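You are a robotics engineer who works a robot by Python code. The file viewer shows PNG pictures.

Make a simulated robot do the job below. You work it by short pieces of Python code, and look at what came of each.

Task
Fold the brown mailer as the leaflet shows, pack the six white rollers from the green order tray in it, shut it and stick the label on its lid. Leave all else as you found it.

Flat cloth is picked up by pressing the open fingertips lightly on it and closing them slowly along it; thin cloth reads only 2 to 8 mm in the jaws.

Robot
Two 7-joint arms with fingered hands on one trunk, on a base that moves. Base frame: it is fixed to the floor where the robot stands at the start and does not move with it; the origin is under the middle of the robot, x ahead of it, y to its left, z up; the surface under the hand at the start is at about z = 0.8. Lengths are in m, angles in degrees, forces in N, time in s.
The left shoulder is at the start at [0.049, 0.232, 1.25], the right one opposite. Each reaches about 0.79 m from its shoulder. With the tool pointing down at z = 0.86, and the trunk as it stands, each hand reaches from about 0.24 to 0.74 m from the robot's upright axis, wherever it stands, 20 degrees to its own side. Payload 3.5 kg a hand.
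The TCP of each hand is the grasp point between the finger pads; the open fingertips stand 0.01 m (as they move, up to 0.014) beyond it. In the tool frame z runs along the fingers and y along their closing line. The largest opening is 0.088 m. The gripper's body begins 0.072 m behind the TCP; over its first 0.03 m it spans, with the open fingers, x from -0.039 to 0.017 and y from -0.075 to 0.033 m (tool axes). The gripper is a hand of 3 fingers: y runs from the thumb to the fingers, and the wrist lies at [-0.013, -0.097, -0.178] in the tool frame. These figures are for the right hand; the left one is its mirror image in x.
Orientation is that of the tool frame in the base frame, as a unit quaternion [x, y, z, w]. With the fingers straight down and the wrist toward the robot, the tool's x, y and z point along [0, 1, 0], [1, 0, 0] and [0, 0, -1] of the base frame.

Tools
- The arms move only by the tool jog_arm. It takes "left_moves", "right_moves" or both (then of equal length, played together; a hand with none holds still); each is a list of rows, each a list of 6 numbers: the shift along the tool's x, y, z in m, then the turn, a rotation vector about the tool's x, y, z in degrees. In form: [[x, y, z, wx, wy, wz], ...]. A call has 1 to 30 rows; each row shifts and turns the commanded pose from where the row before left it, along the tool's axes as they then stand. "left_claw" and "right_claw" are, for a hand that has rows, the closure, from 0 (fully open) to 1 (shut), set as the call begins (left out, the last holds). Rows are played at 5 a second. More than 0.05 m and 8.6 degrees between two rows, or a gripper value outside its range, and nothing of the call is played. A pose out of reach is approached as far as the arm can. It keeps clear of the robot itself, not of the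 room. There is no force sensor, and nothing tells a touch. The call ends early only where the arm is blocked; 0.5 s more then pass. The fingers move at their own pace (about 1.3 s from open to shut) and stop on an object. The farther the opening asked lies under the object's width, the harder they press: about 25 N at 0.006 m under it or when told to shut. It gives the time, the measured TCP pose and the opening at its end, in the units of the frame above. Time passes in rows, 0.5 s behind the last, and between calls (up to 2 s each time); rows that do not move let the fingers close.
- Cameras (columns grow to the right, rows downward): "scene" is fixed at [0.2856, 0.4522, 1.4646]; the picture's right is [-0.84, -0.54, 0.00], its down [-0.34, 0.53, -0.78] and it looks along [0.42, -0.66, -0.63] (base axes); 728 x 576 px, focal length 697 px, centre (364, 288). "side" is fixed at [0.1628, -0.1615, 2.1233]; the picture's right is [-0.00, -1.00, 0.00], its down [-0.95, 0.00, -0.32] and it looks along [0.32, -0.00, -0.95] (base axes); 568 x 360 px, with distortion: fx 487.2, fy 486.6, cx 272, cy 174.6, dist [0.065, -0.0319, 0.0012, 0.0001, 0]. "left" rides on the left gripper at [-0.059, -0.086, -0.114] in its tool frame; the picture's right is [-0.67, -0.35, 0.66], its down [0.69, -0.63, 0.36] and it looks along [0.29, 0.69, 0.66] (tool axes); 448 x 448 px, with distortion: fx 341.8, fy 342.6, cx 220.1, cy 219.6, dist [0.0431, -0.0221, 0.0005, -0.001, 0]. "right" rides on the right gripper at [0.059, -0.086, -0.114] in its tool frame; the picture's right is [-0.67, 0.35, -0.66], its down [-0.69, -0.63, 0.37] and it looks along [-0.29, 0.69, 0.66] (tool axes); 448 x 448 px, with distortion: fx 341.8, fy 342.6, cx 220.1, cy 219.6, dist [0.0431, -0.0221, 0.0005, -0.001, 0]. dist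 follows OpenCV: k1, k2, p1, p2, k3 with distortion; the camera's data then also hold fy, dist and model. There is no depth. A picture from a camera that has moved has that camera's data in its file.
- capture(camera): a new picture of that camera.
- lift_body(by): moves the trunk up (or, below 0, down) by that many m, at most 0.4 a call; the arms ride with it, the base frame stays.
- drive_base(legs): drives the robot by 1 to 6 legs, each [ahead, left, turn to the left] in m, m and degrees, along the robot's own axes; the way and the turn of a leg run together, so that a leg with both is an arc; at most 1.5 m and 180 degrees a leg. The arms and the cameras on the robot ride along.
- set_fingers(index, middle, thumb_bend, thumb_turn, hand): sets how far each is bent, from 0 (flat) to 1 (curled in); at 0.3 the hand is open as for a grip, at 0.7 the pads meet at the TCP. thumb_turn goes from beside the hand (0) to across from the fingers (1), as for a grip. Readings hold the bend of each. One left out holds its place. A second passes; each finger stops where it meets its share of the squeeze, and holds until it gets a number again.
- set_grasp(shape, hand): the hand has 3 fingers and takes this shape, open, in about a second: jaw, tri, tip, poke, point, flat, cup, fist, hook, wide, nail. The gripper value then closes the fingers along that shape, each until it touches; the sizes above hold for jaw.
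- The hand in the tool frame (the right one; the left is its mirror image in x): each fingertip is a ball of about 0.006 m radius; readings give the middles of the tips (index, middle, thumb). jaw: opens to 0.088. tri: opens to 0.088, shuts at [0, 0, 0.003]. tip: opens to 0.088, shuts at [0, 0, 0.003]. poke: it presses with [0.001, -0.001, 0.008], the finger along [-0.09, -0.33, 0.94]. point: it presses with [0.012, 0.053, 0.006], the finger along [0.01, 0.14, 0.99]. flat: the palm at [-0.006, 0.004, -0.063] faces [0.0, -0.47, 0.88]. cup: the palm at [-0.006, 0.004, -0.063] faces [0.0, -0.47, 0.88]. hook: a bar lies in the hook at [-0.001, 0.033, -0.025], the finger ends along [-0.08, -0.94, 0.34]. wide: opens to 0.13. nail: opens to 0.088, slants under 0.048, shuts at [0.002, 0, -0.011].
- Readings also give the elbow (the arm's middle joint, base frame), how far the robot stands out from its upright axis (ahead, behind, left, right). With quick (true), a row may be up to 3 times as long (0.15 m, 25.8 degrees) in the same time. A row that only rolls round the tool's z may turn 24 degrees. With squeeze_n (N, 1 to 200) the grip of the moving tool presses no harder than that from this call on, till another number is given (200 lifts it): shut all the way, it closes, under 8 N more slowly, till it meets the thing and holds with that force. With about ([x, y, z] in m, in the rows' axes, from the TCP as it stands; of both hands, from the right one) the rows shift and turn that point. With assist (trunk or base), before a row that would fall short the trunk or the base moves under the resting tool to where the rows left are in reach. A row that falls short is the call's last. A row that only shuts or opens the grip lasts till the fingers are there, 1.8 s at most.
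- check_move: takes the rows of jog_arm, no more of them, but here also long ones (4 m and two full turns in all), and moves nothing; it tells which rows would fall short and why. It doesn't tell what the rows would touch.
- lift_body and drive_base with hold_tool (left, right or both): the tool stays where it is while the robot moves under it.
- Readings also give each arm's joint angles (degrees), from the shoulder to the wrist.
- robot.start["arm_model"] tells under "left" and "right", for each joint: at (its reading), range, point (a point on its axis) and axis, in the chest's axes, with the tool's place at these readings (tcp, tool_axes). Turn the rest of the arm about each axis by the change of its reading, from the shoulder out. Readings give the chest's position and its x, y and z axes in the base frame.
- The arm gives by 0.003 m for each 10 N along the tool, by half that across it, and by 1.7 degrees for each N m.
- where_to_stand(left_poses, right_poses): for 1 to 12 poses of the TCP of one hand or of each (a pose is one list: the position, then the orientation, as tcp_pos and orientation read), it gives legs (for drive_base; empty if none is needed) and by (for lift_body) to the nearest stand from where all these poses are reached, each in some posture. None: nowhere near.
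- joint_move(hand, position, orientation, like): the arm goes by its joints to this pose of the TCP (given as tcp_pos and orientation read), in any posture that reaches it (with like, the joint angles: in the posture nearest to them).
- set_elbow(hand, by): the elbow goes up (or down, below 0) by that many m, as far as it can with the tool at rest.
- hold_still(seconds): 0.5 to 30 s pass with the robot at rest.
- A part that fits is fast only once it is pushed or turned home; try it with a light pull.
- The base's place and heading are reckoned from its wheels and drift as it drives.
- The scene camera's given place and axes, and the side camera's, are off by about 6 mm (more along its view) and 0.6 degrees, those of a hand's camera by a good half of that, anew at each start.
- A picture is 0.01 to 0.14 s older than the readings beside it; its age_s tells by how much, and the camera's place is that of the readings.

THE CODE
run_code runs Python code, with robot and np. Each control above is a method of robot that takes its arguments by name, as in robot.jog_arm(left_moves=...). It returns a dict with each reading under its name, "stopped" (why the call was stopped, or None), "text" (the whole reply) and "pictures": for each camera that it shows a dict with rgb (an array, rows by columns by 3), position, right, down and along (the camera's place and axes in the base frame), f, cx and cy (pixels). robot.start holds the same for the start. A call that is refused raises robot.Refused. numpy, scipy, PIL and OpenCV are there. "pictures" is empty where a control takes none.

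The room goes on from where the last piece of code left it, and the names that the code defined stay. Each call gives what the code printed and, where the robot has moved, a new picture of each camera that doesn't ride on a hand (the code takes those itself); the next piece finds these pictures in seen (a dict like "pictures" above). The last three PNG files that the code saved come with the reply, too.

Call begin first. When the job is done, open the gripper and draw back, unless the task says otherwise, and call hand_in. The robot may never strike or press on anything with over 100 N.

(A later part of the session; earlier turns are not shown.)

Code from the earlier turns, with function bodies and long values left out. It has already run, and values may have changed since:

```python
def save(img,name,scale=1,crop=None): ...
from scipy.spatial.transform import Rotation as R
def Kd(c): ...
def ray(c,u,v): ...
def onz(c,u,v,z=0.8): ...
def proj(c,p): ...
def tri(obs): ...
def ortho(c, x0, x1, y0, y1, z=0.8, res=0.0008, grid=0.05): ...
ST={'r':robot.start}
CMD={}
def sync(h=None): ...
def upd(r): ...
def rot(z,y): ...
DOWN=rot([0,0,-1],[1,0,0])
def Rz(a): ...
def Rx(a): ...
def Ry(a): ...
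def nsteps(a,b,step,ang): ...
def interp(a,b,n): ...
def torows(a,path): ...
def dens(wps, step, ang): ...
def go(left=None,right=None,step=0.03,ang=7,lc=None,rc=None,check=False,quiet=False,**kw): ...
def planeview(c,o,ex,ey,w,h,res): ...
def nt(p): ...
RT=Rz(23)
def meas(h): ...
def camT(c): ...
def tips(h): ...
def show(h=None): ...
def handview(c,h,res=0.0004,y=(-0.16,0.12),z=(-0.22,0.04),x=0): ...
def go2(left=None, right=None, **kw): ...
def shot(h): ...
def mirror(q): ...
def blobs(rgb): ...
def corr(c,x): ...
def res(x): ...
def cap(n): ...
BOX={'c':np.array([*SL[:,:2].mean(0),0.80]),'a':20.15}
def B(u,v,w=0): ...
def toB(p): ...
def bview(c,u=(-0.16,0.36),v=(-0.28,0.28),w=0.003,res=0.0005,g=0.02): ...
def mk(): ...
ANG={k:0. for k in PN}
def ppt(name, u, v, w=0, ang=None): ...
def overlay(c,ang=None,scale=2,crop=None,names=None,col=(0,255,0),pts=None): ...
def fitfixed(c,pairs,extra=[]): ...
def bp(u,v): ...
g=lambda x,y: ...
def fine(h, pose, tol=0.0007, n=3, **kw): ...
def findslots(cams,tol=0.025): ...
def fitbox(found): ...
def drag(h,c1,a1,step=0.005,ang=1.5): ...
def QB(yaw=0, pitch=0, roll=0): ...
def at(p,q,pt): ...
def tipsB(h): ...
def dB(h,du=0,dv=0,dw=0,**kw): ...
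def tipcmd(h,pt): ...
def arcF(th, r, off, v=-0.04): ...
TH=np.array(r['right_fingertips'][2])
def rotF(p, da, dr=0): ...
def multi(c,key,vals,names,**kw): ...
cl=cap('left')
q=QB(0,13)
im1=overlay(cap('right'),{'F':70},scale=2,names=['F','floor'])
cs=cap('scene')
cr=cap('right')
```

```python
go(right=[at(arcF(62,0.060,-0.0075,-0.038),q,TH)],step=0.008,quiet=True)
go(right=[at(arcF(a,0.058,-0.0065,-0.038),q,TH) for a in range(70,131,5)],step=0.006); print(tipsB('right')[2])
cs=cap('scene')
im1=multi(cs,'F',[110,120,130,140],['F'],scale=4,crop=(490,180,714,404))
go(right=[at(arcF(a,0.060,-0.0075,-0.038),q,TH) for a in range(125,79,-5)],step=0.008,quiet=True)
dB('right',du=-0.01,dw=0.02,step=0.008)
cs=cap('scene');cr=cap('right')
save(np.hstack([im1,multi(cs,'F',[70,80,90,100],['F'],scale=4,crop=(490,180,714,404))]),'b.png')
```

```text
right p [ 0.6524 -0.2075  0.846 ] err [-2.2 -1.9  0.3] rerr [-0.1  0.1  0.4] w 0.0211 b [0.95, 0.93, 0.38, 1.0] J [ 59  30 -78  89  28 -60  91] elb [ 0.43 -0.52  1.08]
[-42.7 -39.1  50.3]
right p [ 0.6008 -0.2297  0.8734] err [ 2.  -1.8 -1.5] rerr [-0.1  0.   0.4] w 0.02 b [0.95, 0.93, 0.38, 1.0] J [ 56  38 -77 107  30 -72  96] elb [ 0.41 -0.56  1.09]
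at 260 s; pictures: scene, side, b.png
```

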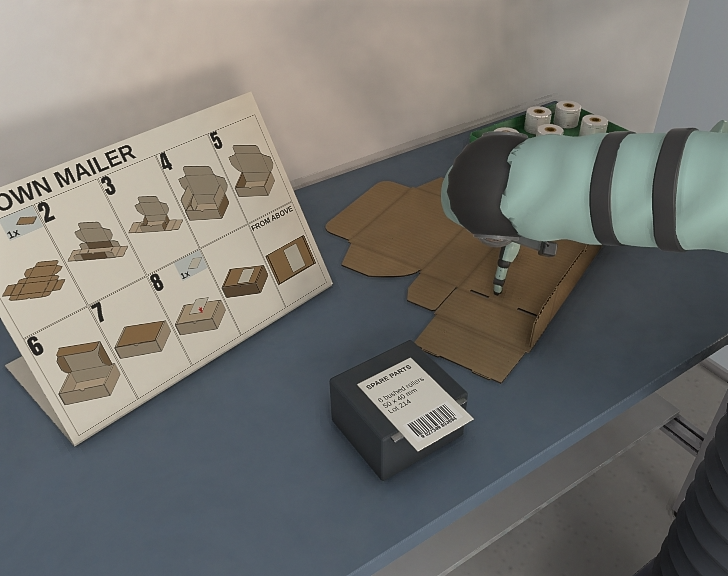

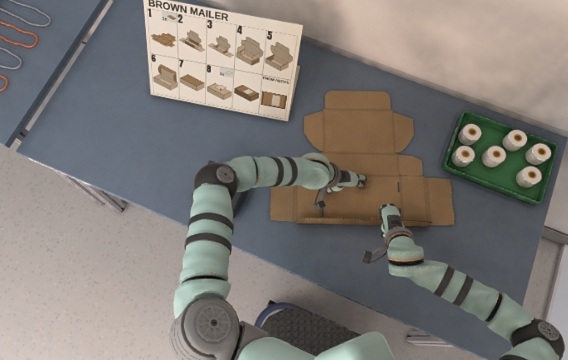

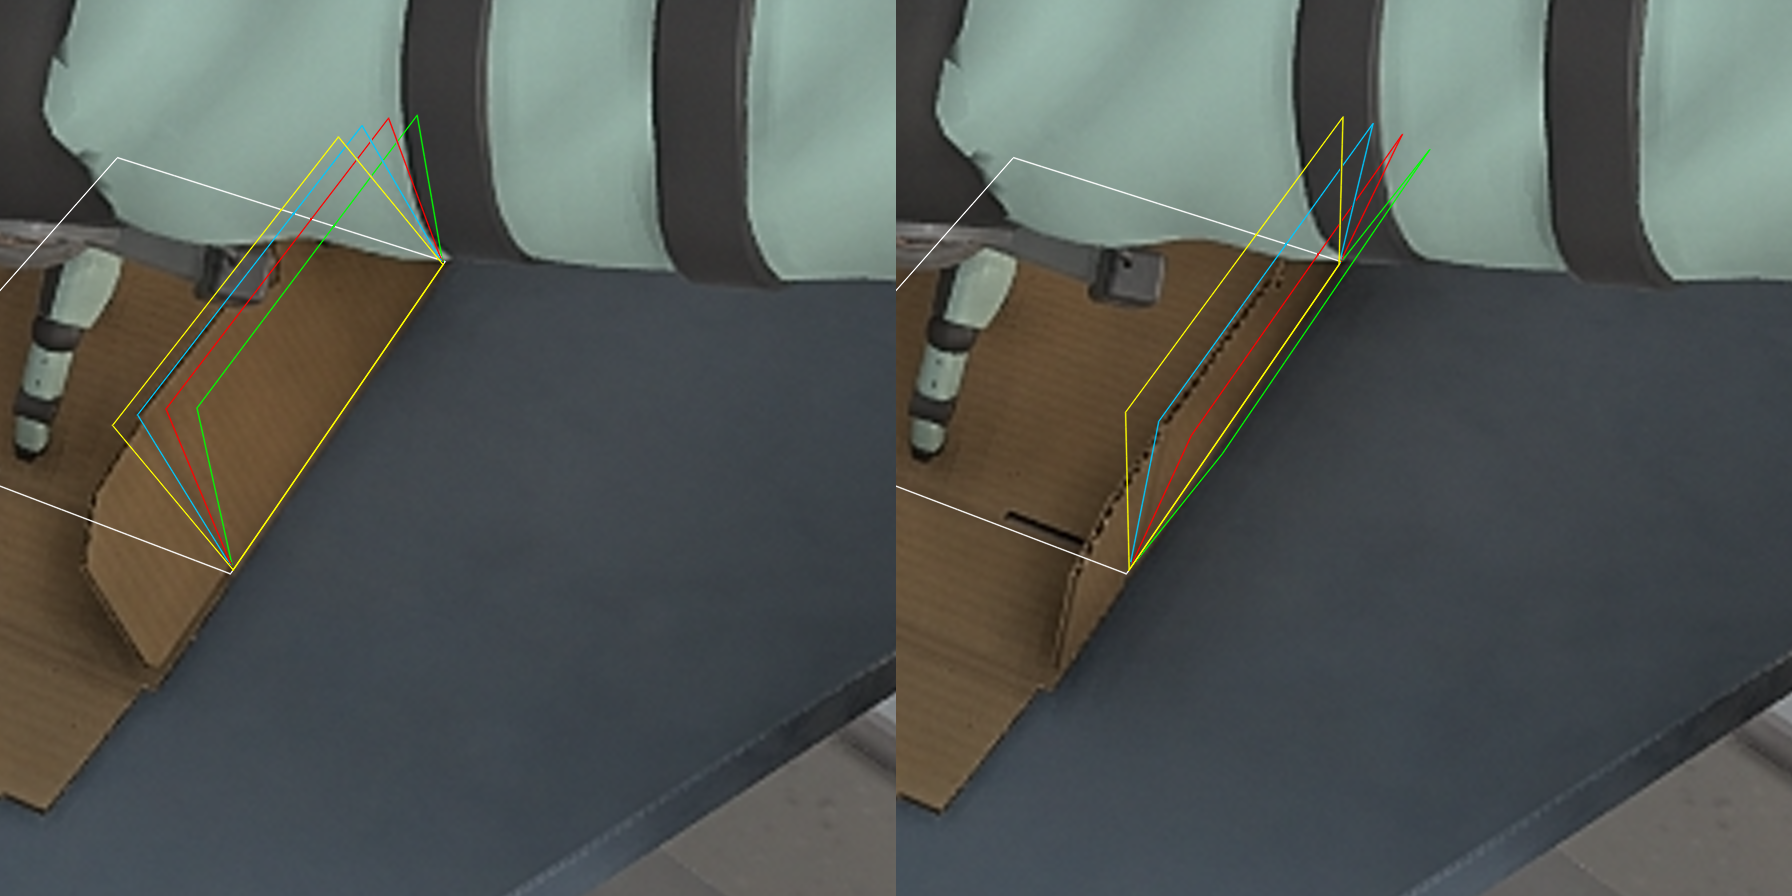

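```python
ANG['F']=88
dB('right',du=-0.01,dw=0.05,step=0.015,quiet=True)
dB('left',dw=0.012,step=0.003,quiet=True)
go(left=[(B(0.035,0.05,0.13),QB(-75)),([0.62,0.03,0.97],Rz(-20)*DOWN)])
r=upd(robot.set_grasp(shape='jaw',hand='right'))
def drive(legs):
    a=ST['r']['robot x, y, heading']; r=upd(robot.drive_base(legs=legs)); b=r['robot x, y, heading']
    print('base',RT.apply([b[0],b[1],0])[:2],b[2]+23); sync(); return r
drive([[-0.06,0,0]])
go2(right=(B(-0.075,-0.035,0.11),QB(0)))
go(right=[CMD['right']]*4,rc=0.5)
cl=cap('left');cr=cap('right');cs=cap('scene')
fitbox(findslots([cl,cr,cs]))
save(np.hstack([overlay(cl,scale=2),overlay(cr,scale=2,pts=tips('right'))]),'a.png')
save(overlay(cs,scale=3,crop=(310,160,680,400)),'b.png')
```

```text
left p [0.6217 0.0323 0.9707] err [1.7 2.3 0.7] rerr [ 0.1 -0.1  0.2] w 0.0879 b [0.3, 0.3, 0.33, 0.97] J [ 84  75 -98 113  65 -42  69] elb [0.36 0.27 1.28]
base [ 0.0663 -0.2063] 0.3999999999999986
right p [ 0.5939 -0.226   0.9077] err [ 2.7  0.5 -2.3] rerr [-0.2  0.2 -0.2] w 0.088 b [0.3, 0.3, 0.33, 0.97] J [ 68  34 -75  92  59 -70  80] elb [ 0.39 -0.53  1.14]
right p [ 0.594  -0.2259  0.9076] err [ 2.7  0.6 -2.4] rerr [-0.2  0.2 -0.2] w 0.0434 b [0.5, 0.5, 0.5, 1.0] J [ 68  34 -75  92  59 -70  80] elb [ 0.39 -0.53  1.14]
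BOX {'c': array([ 0.6466, -0.1676,  0.8   ]), 'a': 21.53166329245272} 5 [[-0.8, 0.7], [-0.2, -0.4], [0.4, 0.4], [-0.6, -0.0], [1.2, -0.6]]
at 274 s; pictures: scene, side, a.png, b.png
```

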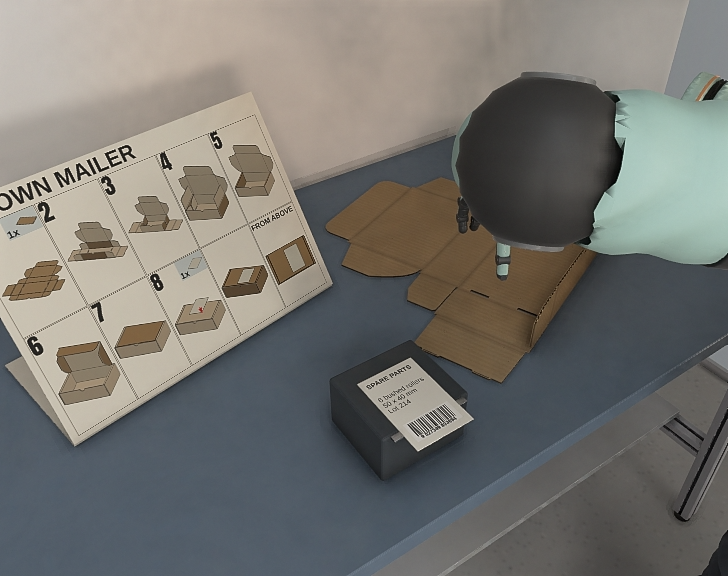

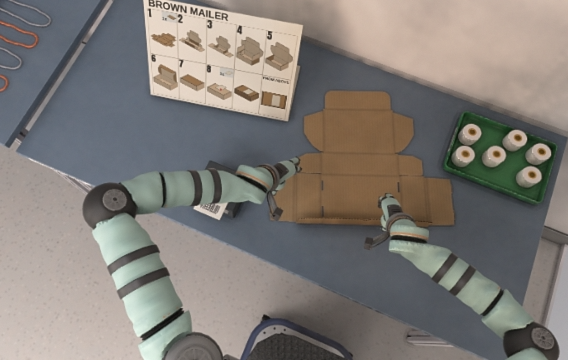

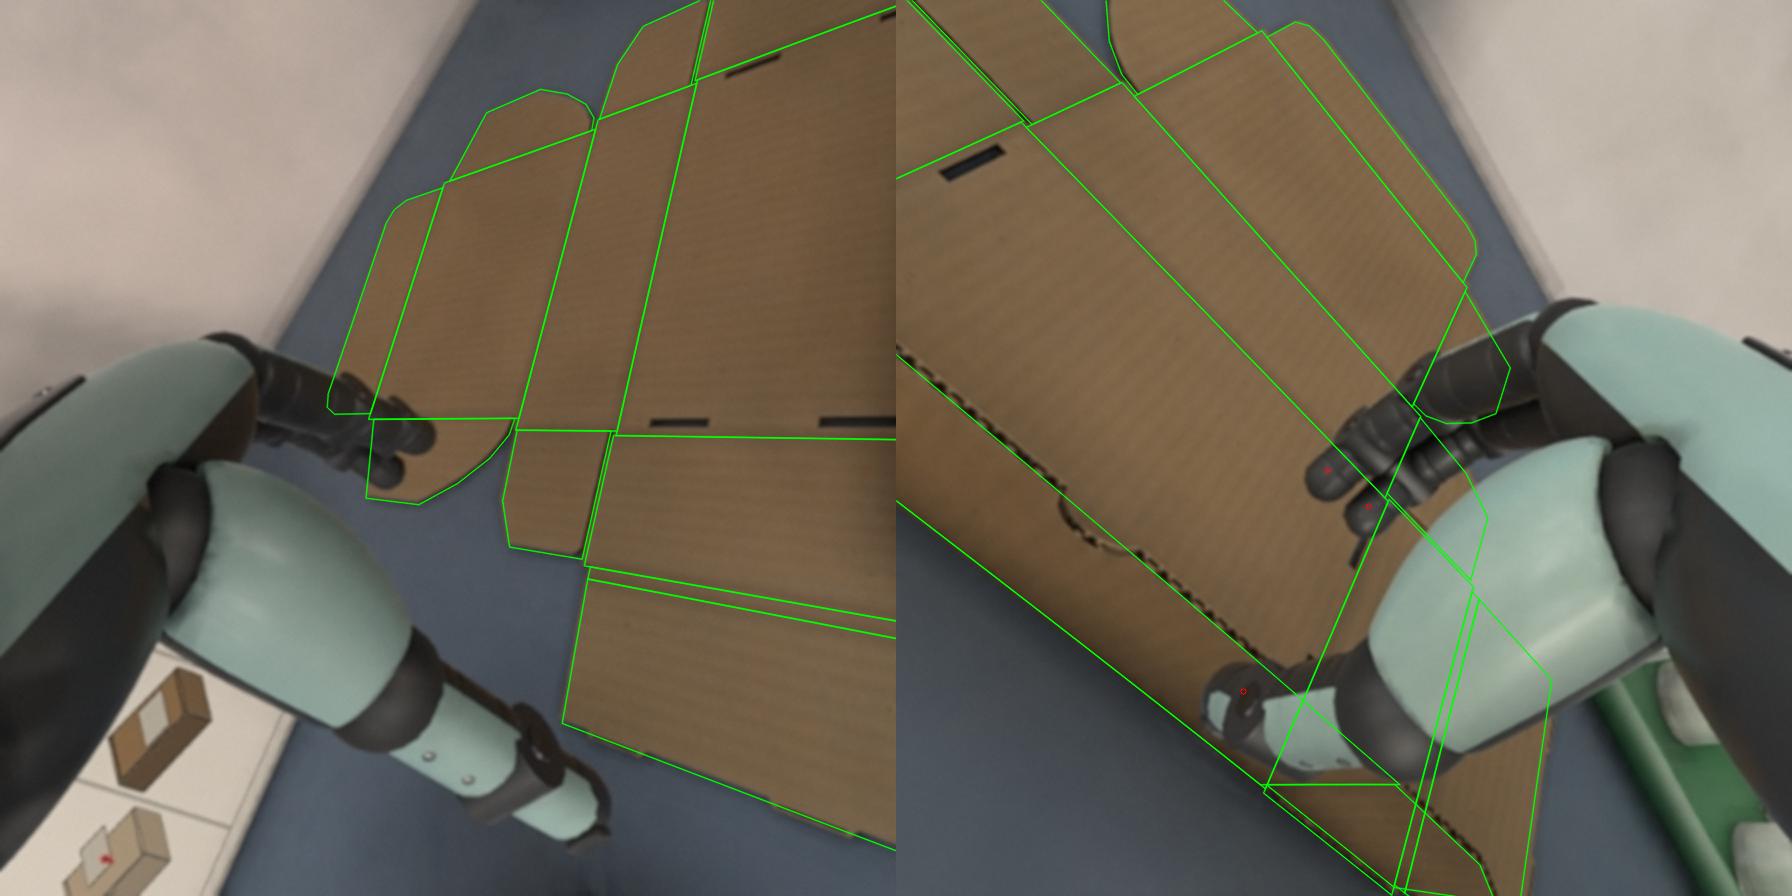

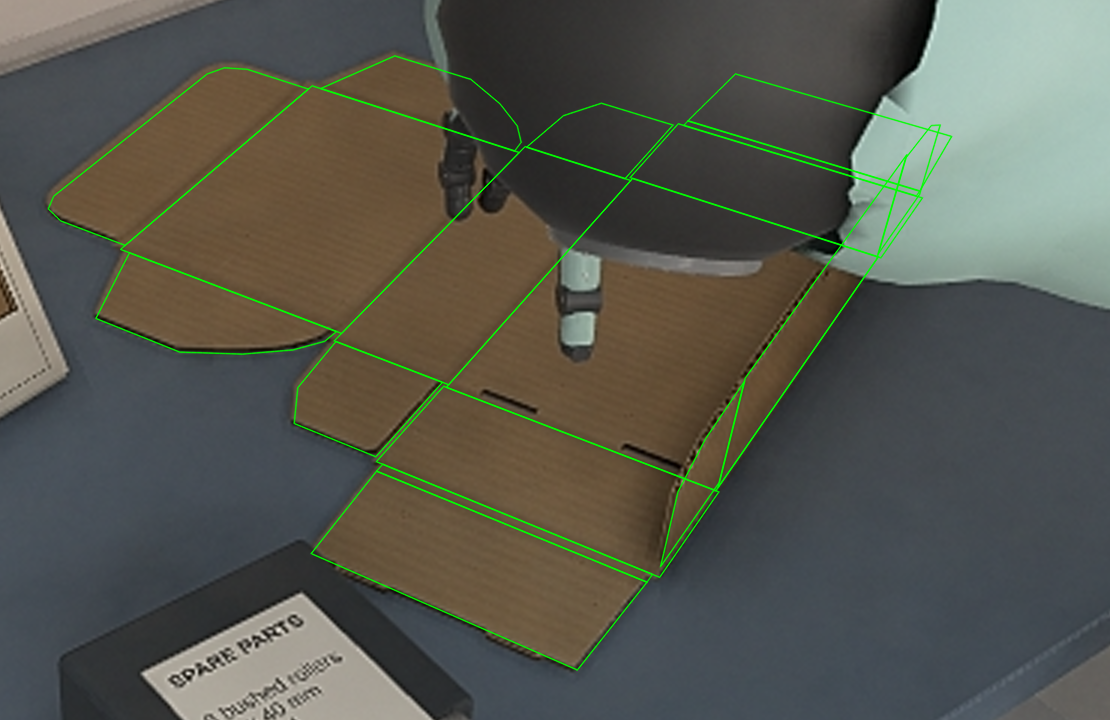

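```python
go(right=(B(-0.0745,-0.03,0.047),QB(0)),step=0.012)
go(right=[CMD['right']]*5,rc=1.0,squeeze_n=12); print(tipsB('right'))
save(overlay(cap('right'),scale=2),'a.png')
drag('right',[0.59,-0.175],17,step=0.008)
print(tipsB('right'))
save(overlay(cap('side'),scale=4,crop=(200,80,520,290)),'b.png')
```

```text
right p [ 0.5914 -0.2221  0.8432] err [ 3.1  0.8 -3.8] rerr [-0.2  0.2  0. ] w 0.0434 b [0.5, 0.5, 0.5, 1.0] J [ 64  30 -78  84  50 -63  79] elb [ 0.38 -0.52  1.11]
right p [ 0.5916 -0.2222  0.8432] err [ 3.2  0.6 -3.8] rerr [-0.2  0.2  0. ] w 0.0004 b [0.7, 0.71, 0.68, 1.0] J [ 64  30 -78  84  50 -63  79] elb [ 0.38 -0.52  1.11]
[[-69.9 -25.7  39.9]
 [-68.5 -41.3  40.6]
 [-80.2 -30.9  41.3]]
right p [ 0.5299 -0.2256  0.8463] err [ 2.3 -0.1 -0.7] rerr [ 0.1 -0.   0.2] w 0.0004 b [0.7, 0.71, 0.68, 1.0] J [ 59  33 -78  99  46 -77  96] elb [ 0.36 -0.53  1.09]
[[-70.9 -25.9  43. ]
 [-69.4 -41.5  43.7]
 [-81.2 -31.1  44.4]]
at 280 s; pictures: scene, side, a.png, b.png
```

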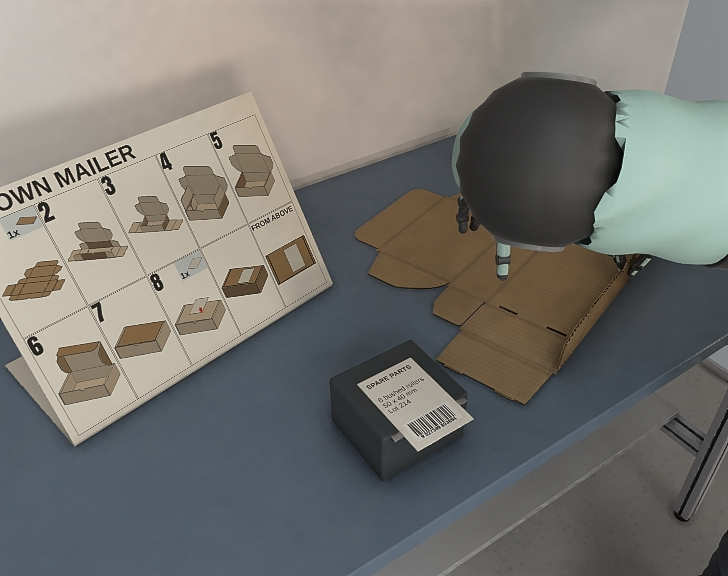

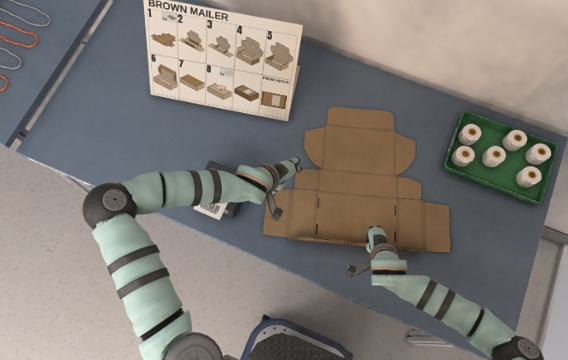

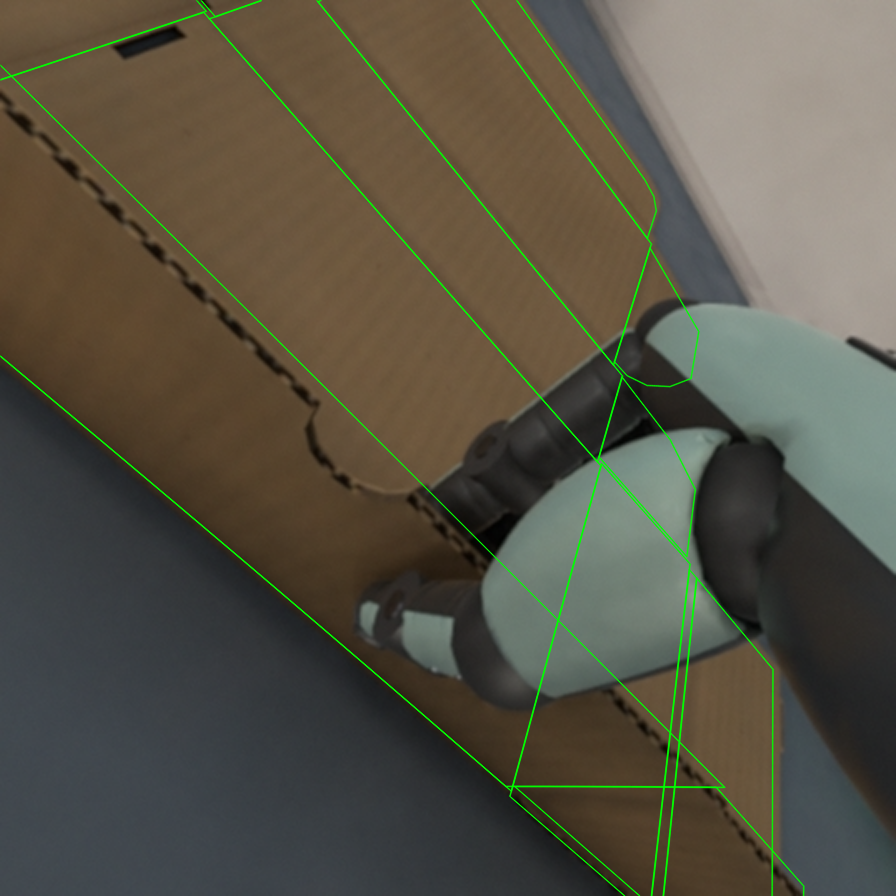

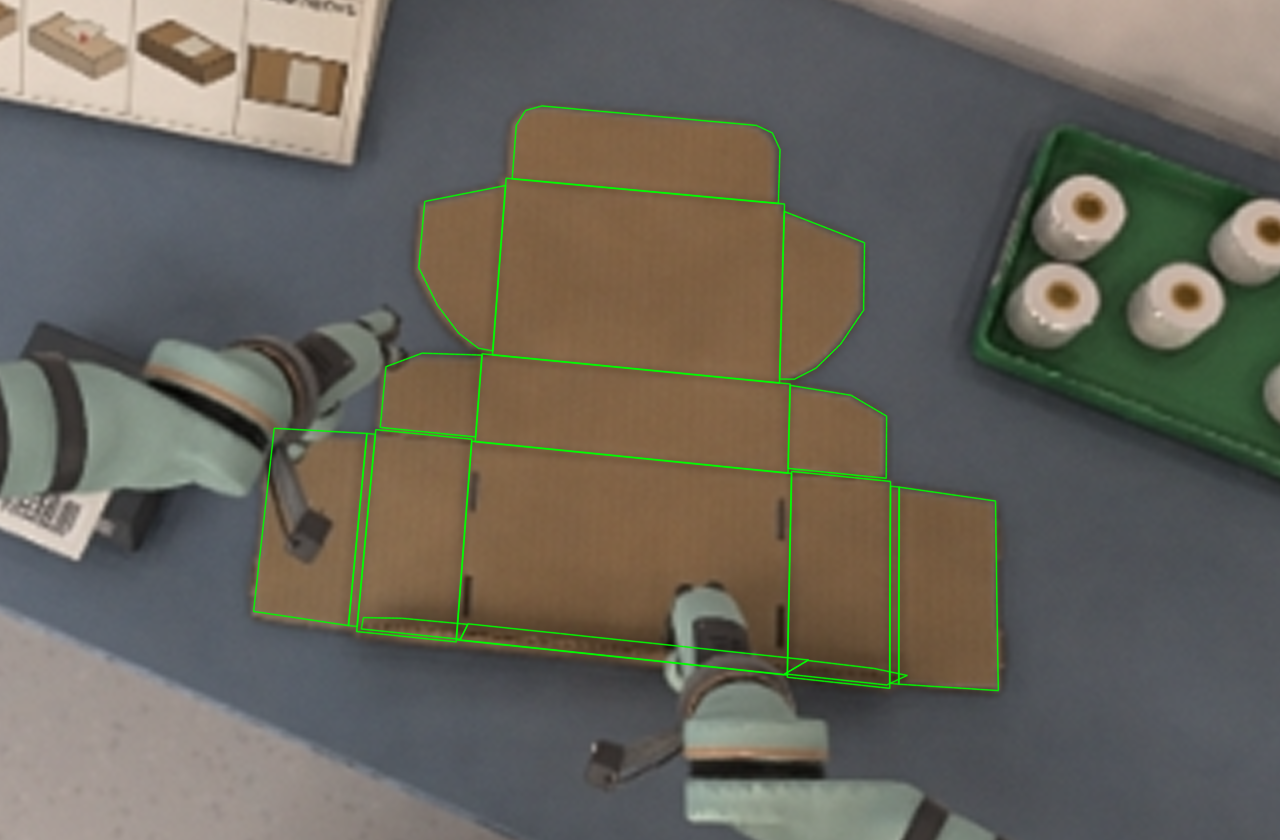

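```python
drag('right',[0.555,-0.19],0,step=0.008,ang=1.5)
cl=cap('left');cr=cap('right');cs=cap('scene')
fitbox(findslots([cl,cr,cs])); print(tipsB('right'))
save(overlay(cap('side'),scale=4,crop=(200,80,520,290)),'b.png')
go(left=[(B(0.105,0.06,0.1),QB(-85)),(B(0.105,0.052,0.01),QB(-85))],check=True)
def rotK(pose,a):
    # turn a pose about the back crease so the floor's front rises by a
    o=B(0.0715,0,0.0015); Rr=Rz(BOX['a'])*Ry(a)*Rz(-BOX['a'])
    return (o+Rr.apply(pose[0]-o),Rr*pose[1])
go(right=[rotK(CMD['right'],a) for a in (20,40,60)],check=True)
print([toB(rotK(CMD['right'],a)[0]) for a in (20,40,60)])
```

```text
right p [ 0.4817 -0.2204  0.8445] err [ 1.2 -0.4 -2.5] rerr [-0.1  0.1  0.2] w 0.0004 b [0.71, 0.71, 0.68, 1.0] J [  52   27  -75  106   48 -104  122] elb [ 0.35 -0.52  1.06]
code22:17: RuntimeWarning: Mean of empty slice.
  a0=A-A.mean(0);q0=Q-Q.mean(0)
numpy/_core/_methods.py:144: RuntimeWarning: invalid value encountered in scalar divide
  ret = ret.dtype.type(ret / rcount)
Traceback (most recent call last):
  File "code41", line 4, in <module>
    fitbox(findslots([cl,cr,cs])); print(tipsB('right'))
    ~~~~~~^^^^^^^^^^^^^^^^^^^^^^^
  File "code22", line 18, in fitbox
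    th=np.arctan2((a0[:,0]*q0[:,1]-a0[:,1]*q0[:,0]).sum(),(a0*q0).sum())
                   ~~^^^^^
IndexError: too many indices for array: array is 1-dimensional, but 2 were indexed
at 283 s; pictures: scene, side
```

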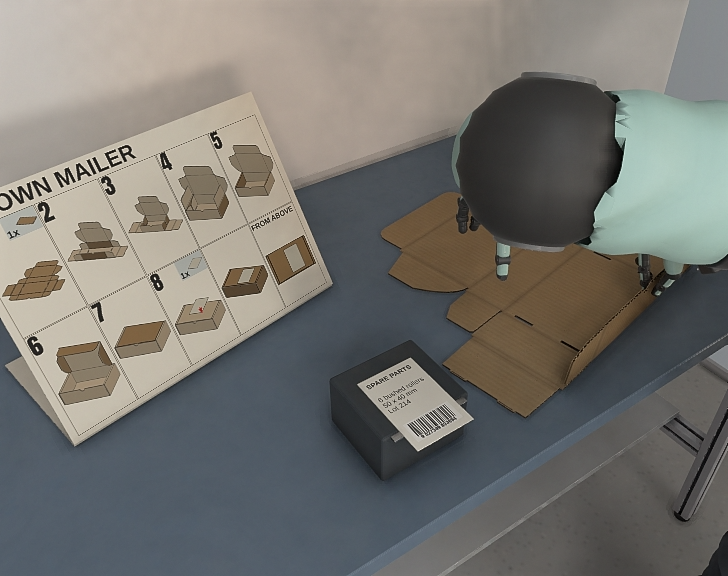

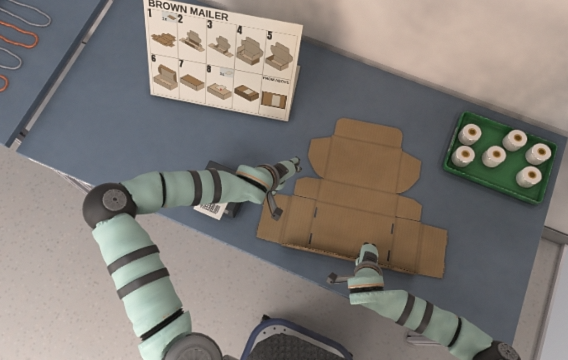

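```python
BOX['c']=np.array([0.547,-0.178,0.8]);BOX['a']=12
cd=cap('side')
fitbox(findslots([cl,cr,cs],0.03)); print(tipsB('right'))
save(overlay(cd,scale=4,crop=(200,80,520,290)),'b.png')
save(np.hstack([overlay(cl,scale=2),overlay(cr,scale=2,pts=tips('right'))]),'a.png')
```

```text
BOX {'c': array([ 0.5445, -0.1762,  0.8   ]), 'a': 10.418705355988408} 2 [[-0.0, -0.0], [0.0, 0.0]]
[[-68.7 -25.6  41.8]
 [-67.2 -42.2  41.5]
 [-78.6 -30.8  42.6]]
at 283 s; pictures: b.png, a.png
```

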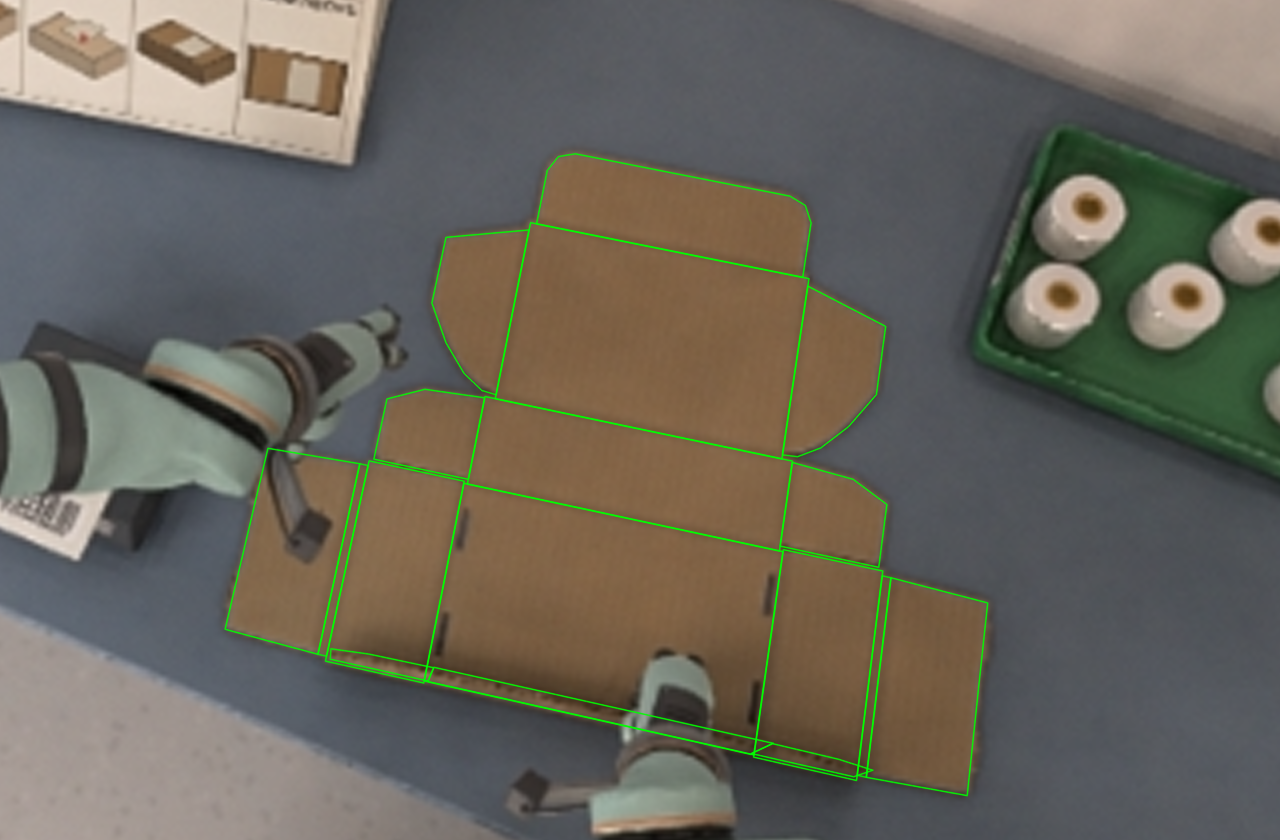

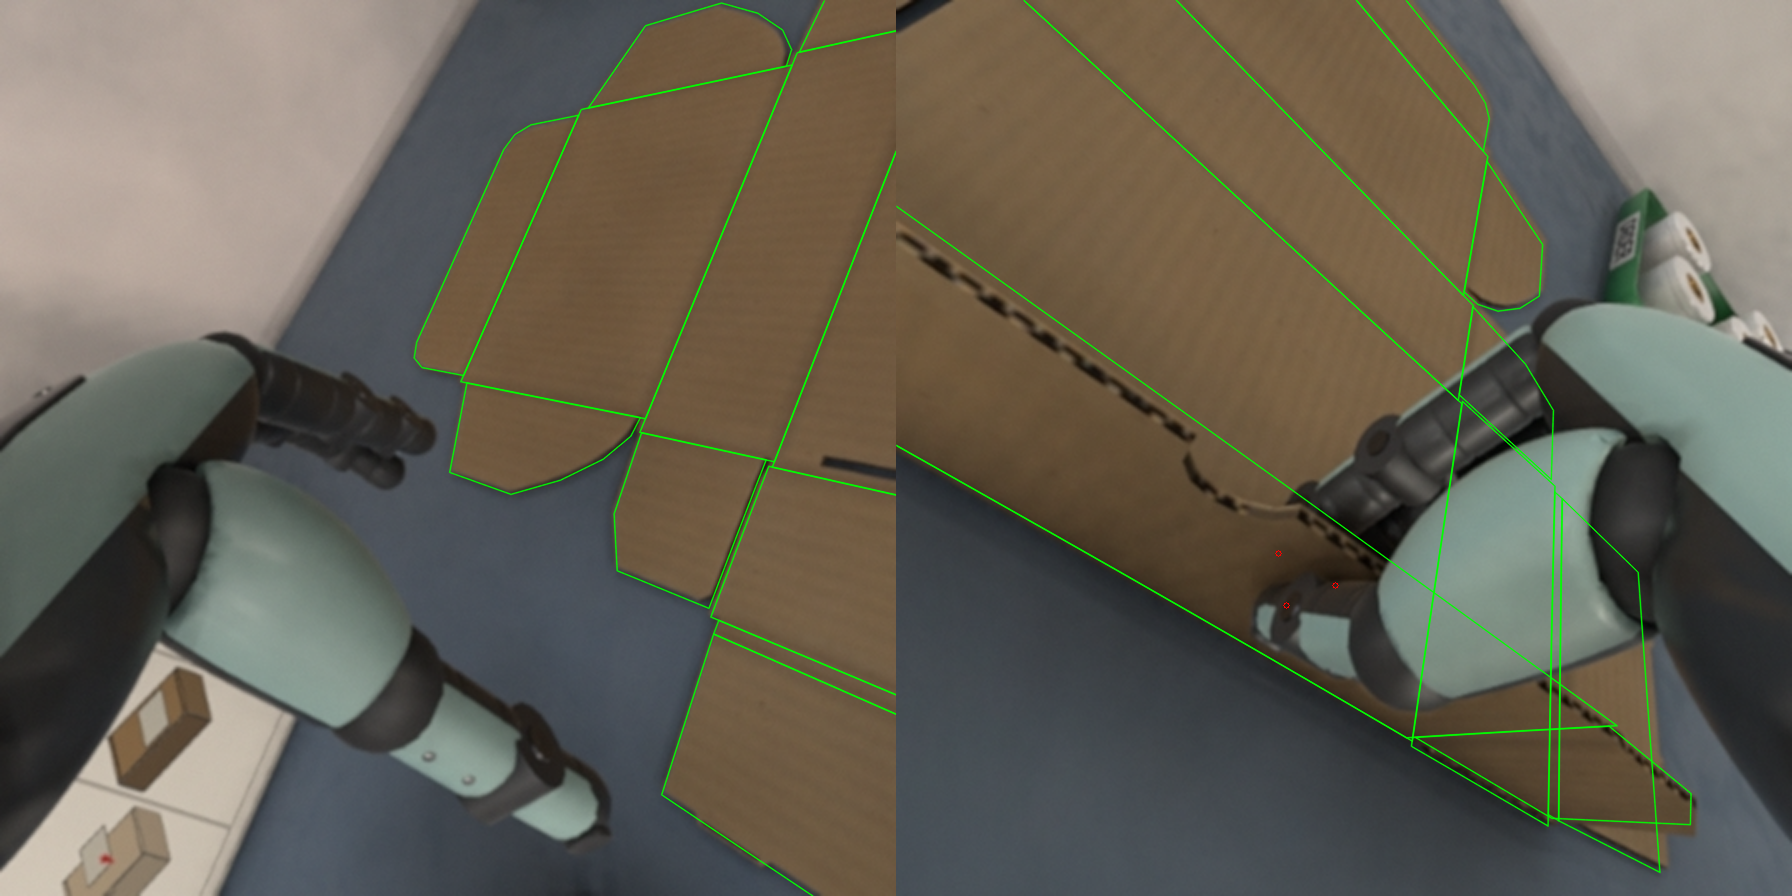

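```python
go(right=(CMD['right'][0],QB(0)),ang=2)
go(left=[(B(0.105,0.06,0.1),QB(-85)),(B(0.105,0.052,0.01),QB(-85))],check=True)
def rotK(pose,a,aq=None):
    o=B(0.0715,0,0.0015); f=lambda a:Rz(BOX['a'])*Ry(a)*Rz(-BOX['a'])
    return (o+f(a).apply(pose[0]-o),f(a if aq is None else aq)*pose[1])
go(right=[rotK(CMD['right'],a) for a in (20,40,60)],check=True)
print([toB(rotK(CMD['right'],a)[0]) for a in (20,40,60)])
go(left=[(B(0.105,0.08,0.1),QB(-85)),(B(0.107,0.052,0.04),QB(-85))])
cl=cap('left');cr=cap('right');cs=cap('scene')
fitbox(findslots([cl,cr,cs])); print(tipsB('right'),tipsB('left'))
save(np.hstack([overlay(cl,scale=2),overlay(cr,scale=2,pts=tips('right'))]),'a.png')
```

```text
right p [ 0.484  -0.2204  0.8457] err [ 3.5 -0.4 -1.3] rerr [-0.1 -0.2  0.1] w 0.0004 b [0.7, 0.71, 0.68, 1.0] J [ 54  30 -78 107  45 -93 110] elb [ 0.35 -0.53  1.07]
every row is in reach
left fingertips at the last pose, as now bent (base frame): [[0.537, -0.398, 0.806], [0.551, -0.4, 0.805], [0.555, -0.3, 0.807]]
right hand would fall short: row 3 (row 3: the arm is stretched; short by 0.025 m and 10.0 degrees; the last pose is in reach with the trunk moved by -0.15 m; with assist the robot looks for a place from which the rows are in reach)
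right fingertips at the last pose, as now bent (base frame): [[0.465, -0.411, 0.943], [0.463, -0.424, 0.942], [0.46, -0.414, 0.952]]
[array([-0.0467, -0.0315,  0.093 ]), array([-0.0083, -0.0315,  0.1279]), array([ 0.0397, -0.0315,  0.1476])]
left p [ 0.6432 -0.1057  0.8365] err [ 2.9  0.  -3.5] rerr [0.  0.3 0. ] w 0.0879 b [0.3, 0.3, 0.33, 0.97] J [ 68  30 -79  47 134 -53 -51] elb [0.39 0.1  1.13]
BOX {'c': array([ 0.5507, -0.1779,  0.8   ]), 'a': 10.13142478868428} 5 [[1.8, -0.5], [5.3, -1.8], [-17.5, 2.1], [6.1, -0.1], [4.4, 0.3]]
[[-71.  -26.3  42.9]
 [-69.6 -38.5  42. ]
 [-80.7 -29.9  43.4]] [[103.6   4.4  34.4]
 [116.4   5.9  33.8]
 [ 98.8 104.5  35.5]]
at 287 s; pictures: scene, side, a.png
```

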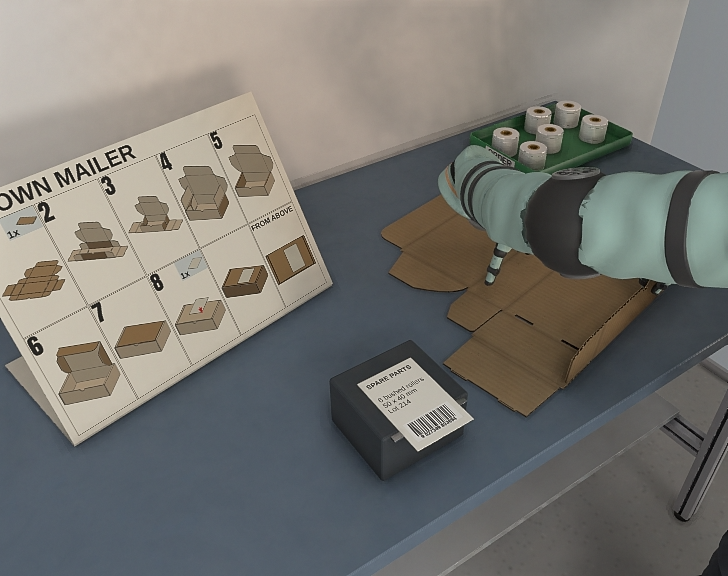

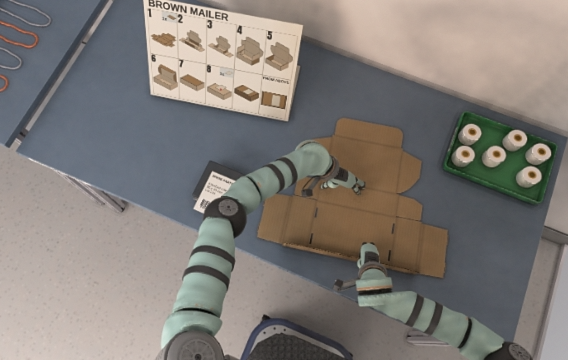

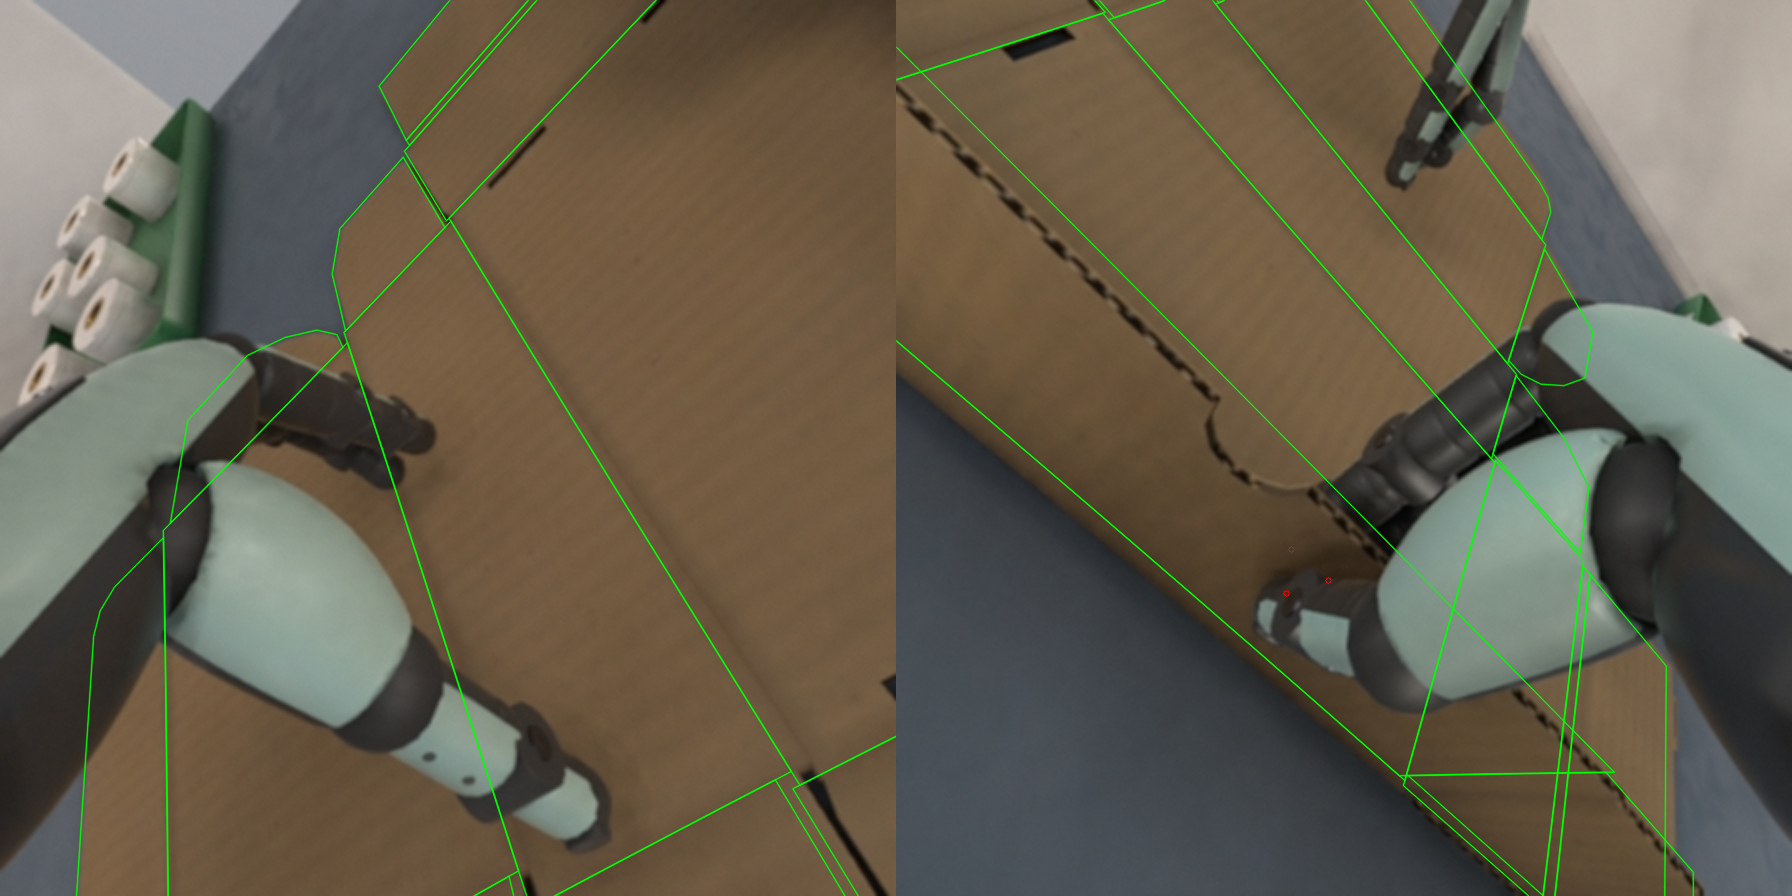

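```python
def fitbox(found,keepang=False):
    found=list(found)
    if len(found)==0: print('no slots'); return
    while True:
        A=np.array([f[0] for f in found]);Q=np.array([f[1] for f in found])
        a0=A-A.mean(0);q0=Q-Q.mean(0)
        th=np.arctan2((a0[:,0]*q0[:,1]-a0[:,1]*q0[:,0]).sum(),(a0*q0).sum()) if np.abs(a0).max()>0.01 and not keepang else np.radians(BOX['a'])
        Rm=np.array([[np.cos(th),-np.sin(th)],[np.sin(th),np.cos(th)]])
        c=Q.mean(0)-Rm@A.mean(0); e=A@Rm.T+c-Q; k=np.argmax(np.linalg.norm(e,axis=1))
        if np.linalg.norm(e[k])>0.004 and len(found)>2: found.pop(k)
        else: break
    BOX['c']=np.array([*c,0.8]);BOX['a']=float(np.degrees(th)); print('BOX',BOX,len(found),np.round(e*1000,1).tolist())
fitbox(findslots([cl,cr,cs]))
def resync(h,n=3):
    # average the reading's offset over a few tiny moves in free air
    es=[meas(h)[0]-CMD[h][0]]; rs=[(meas(h)[1]*CMD[h][1].inv()).as_rotvec()]
    for i in range(n-1):
        go(**{h:(CMD[h][0]+[0,0,0.0015*(1 if i%2==0 else -1)],None)},quiet=True)
        es.append(meas(h)[0]-CMD[h][0]); rs.append((meas(h)[1]*CMD[h][1].inv()).as_rotvec())
    CMD[h]=(CMD[h][0]+np.mean(es,0),R.from_rotvec(np.mean(rs,0))*CMD[h][1])
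resync('left')
go(left=(B(0.110,0.05,0.018),QB(-88)),step=0.008,quiet=True)
go(left=(B(0.110,0.05,0.0085),QB(-88)),step=0.003); print(tipsB('left'))
P0=CMD['right']; e0=meas('right')[0]-P0[0]
def revpose(a):
    p,q=rotK((P0[0]+e0,P0[1]),a,a*0.85); return (p-e0,q)
go(right=[revpose(a) for a in range(5,31,5)],step=0.008,ang=3)
print(tipsB('left'))
save(overlay(cap('scene'),scale=3,crop=(370,130,728,430)),'a.png')
```

```text
BOX {'c': array([ 0.5472, -0.1775,  0.8   ]), 'a': 11.031168074469937} 4 [[-0.2, 0.8], [-0.0, -1.1], [0.8, 0.5], [-0.6, -0.2]]
left p [ 0.6456 -0.1082  0.812 ] err [ 0.  -0.8  3.5] rerr [-0.4 -0.3 -0. ] w 0.0878 b [0.3, 0.3, 0.33, 0.97] J [ 66  23 -75  35 136 -57 -60] elb [0.38 0.07 1.11]
[[106.7  -1.1  10.4]
 [119.6  -0.4   9.8]
 [107.7  99.1  10.5]]
right p [ 0.5207 -0.2129  0.9111] err [ 0.7 -0.6 -1.9] rerr [0.1 0.2 0.1] w 0.0004 b [0.7, 0.71, 0.67, 1.0] J [  69   26  -68   87   90 -101   93] elb [ 0.39 -0.49  1.13]
[[106.7  -2.   13.1]
 [120.7  -1.1  11. ]
 [107.9  98.2  12.4]]
at 294 s; pictures: scene, side, a.png
```

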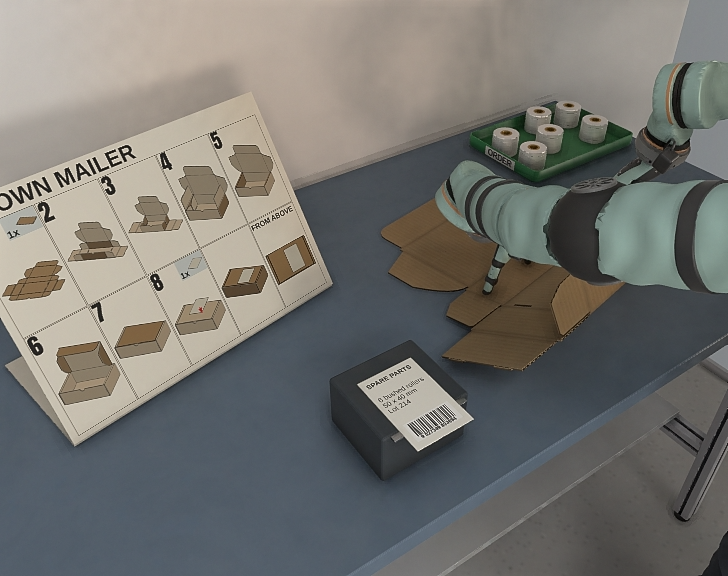

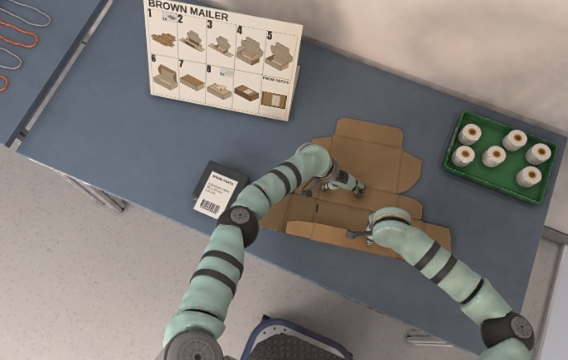

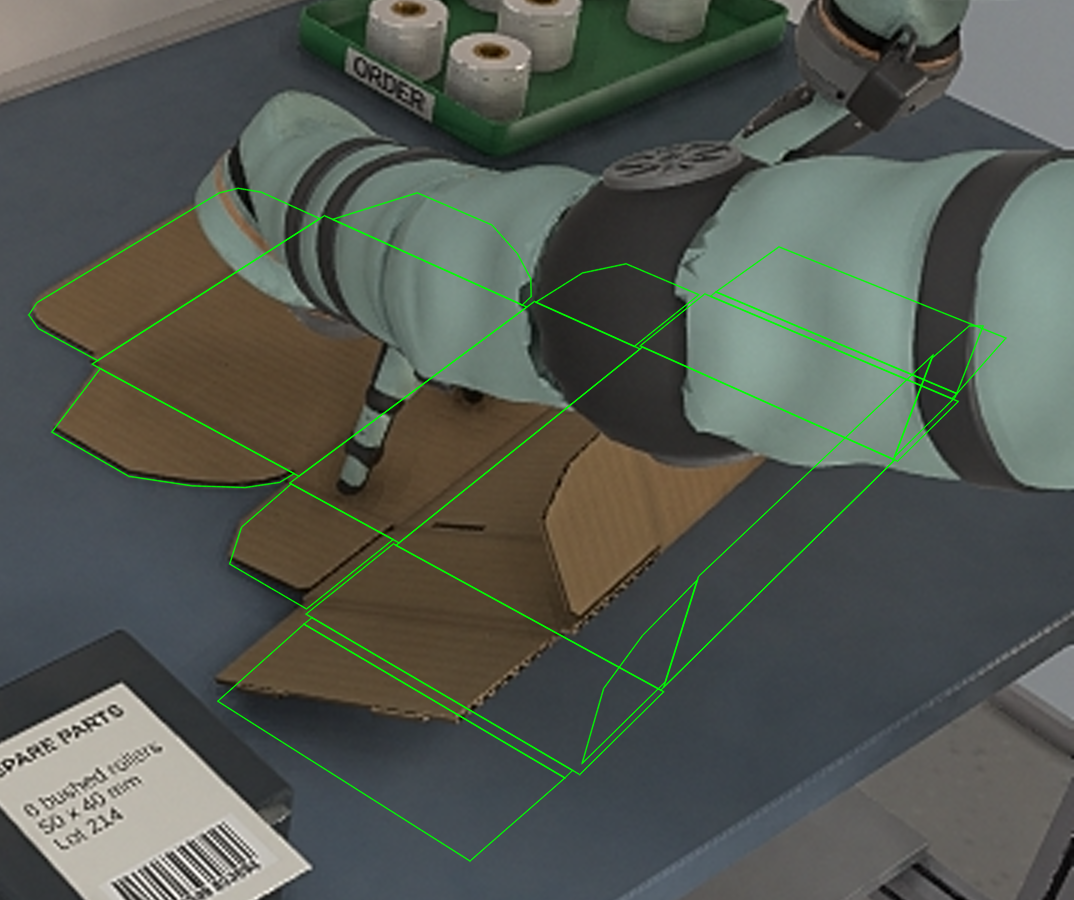

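```python
def revpose2(a):
    p,q=revpose(a); return (p+[0,0,-0.002],q)
go(right=[revpose2(a) for a in range(35,51,5)],step=0.008,ang=3)
print(tipsB('left'))
save(overlay(cap('scene'),scale=3,crop=(370,130,728,430)),'a.png')
save(cap('left')['rgb'],'b.png',2)
go(right=[revpose2(a) for a in range(45,24,-5)],step=0.008,ang=3)
```

```text
right p [ 0.5631 -0.2058  0.9381] err [ 0.8 -1.7 -1.6] rerr [0.1 0.1 0.2] w 0.0004 b [0.7, 0.71, 0.67, 1.0] J [  78   13  -64   50  111 -111   76] elb [ 0.41 -0.41  1.16]
[[107.   -0.2  12.3]
 [121.1  -0.6  12.2]
 [107.2  97.4  12.5]]
right p [ 0.5116 -0.216   0.8988] err [ 0.5 -2.  -2.8] rerr [-0.2  0.  -0. ] w 0.0004 b [0.7, 0.71, 0.67, 1.0] J [ 67  28 -70  93  83 -98  97] elb [ 0.39 -0.5   1.12]
at 300 s; pictures: scene, side, a.png, b.png
```

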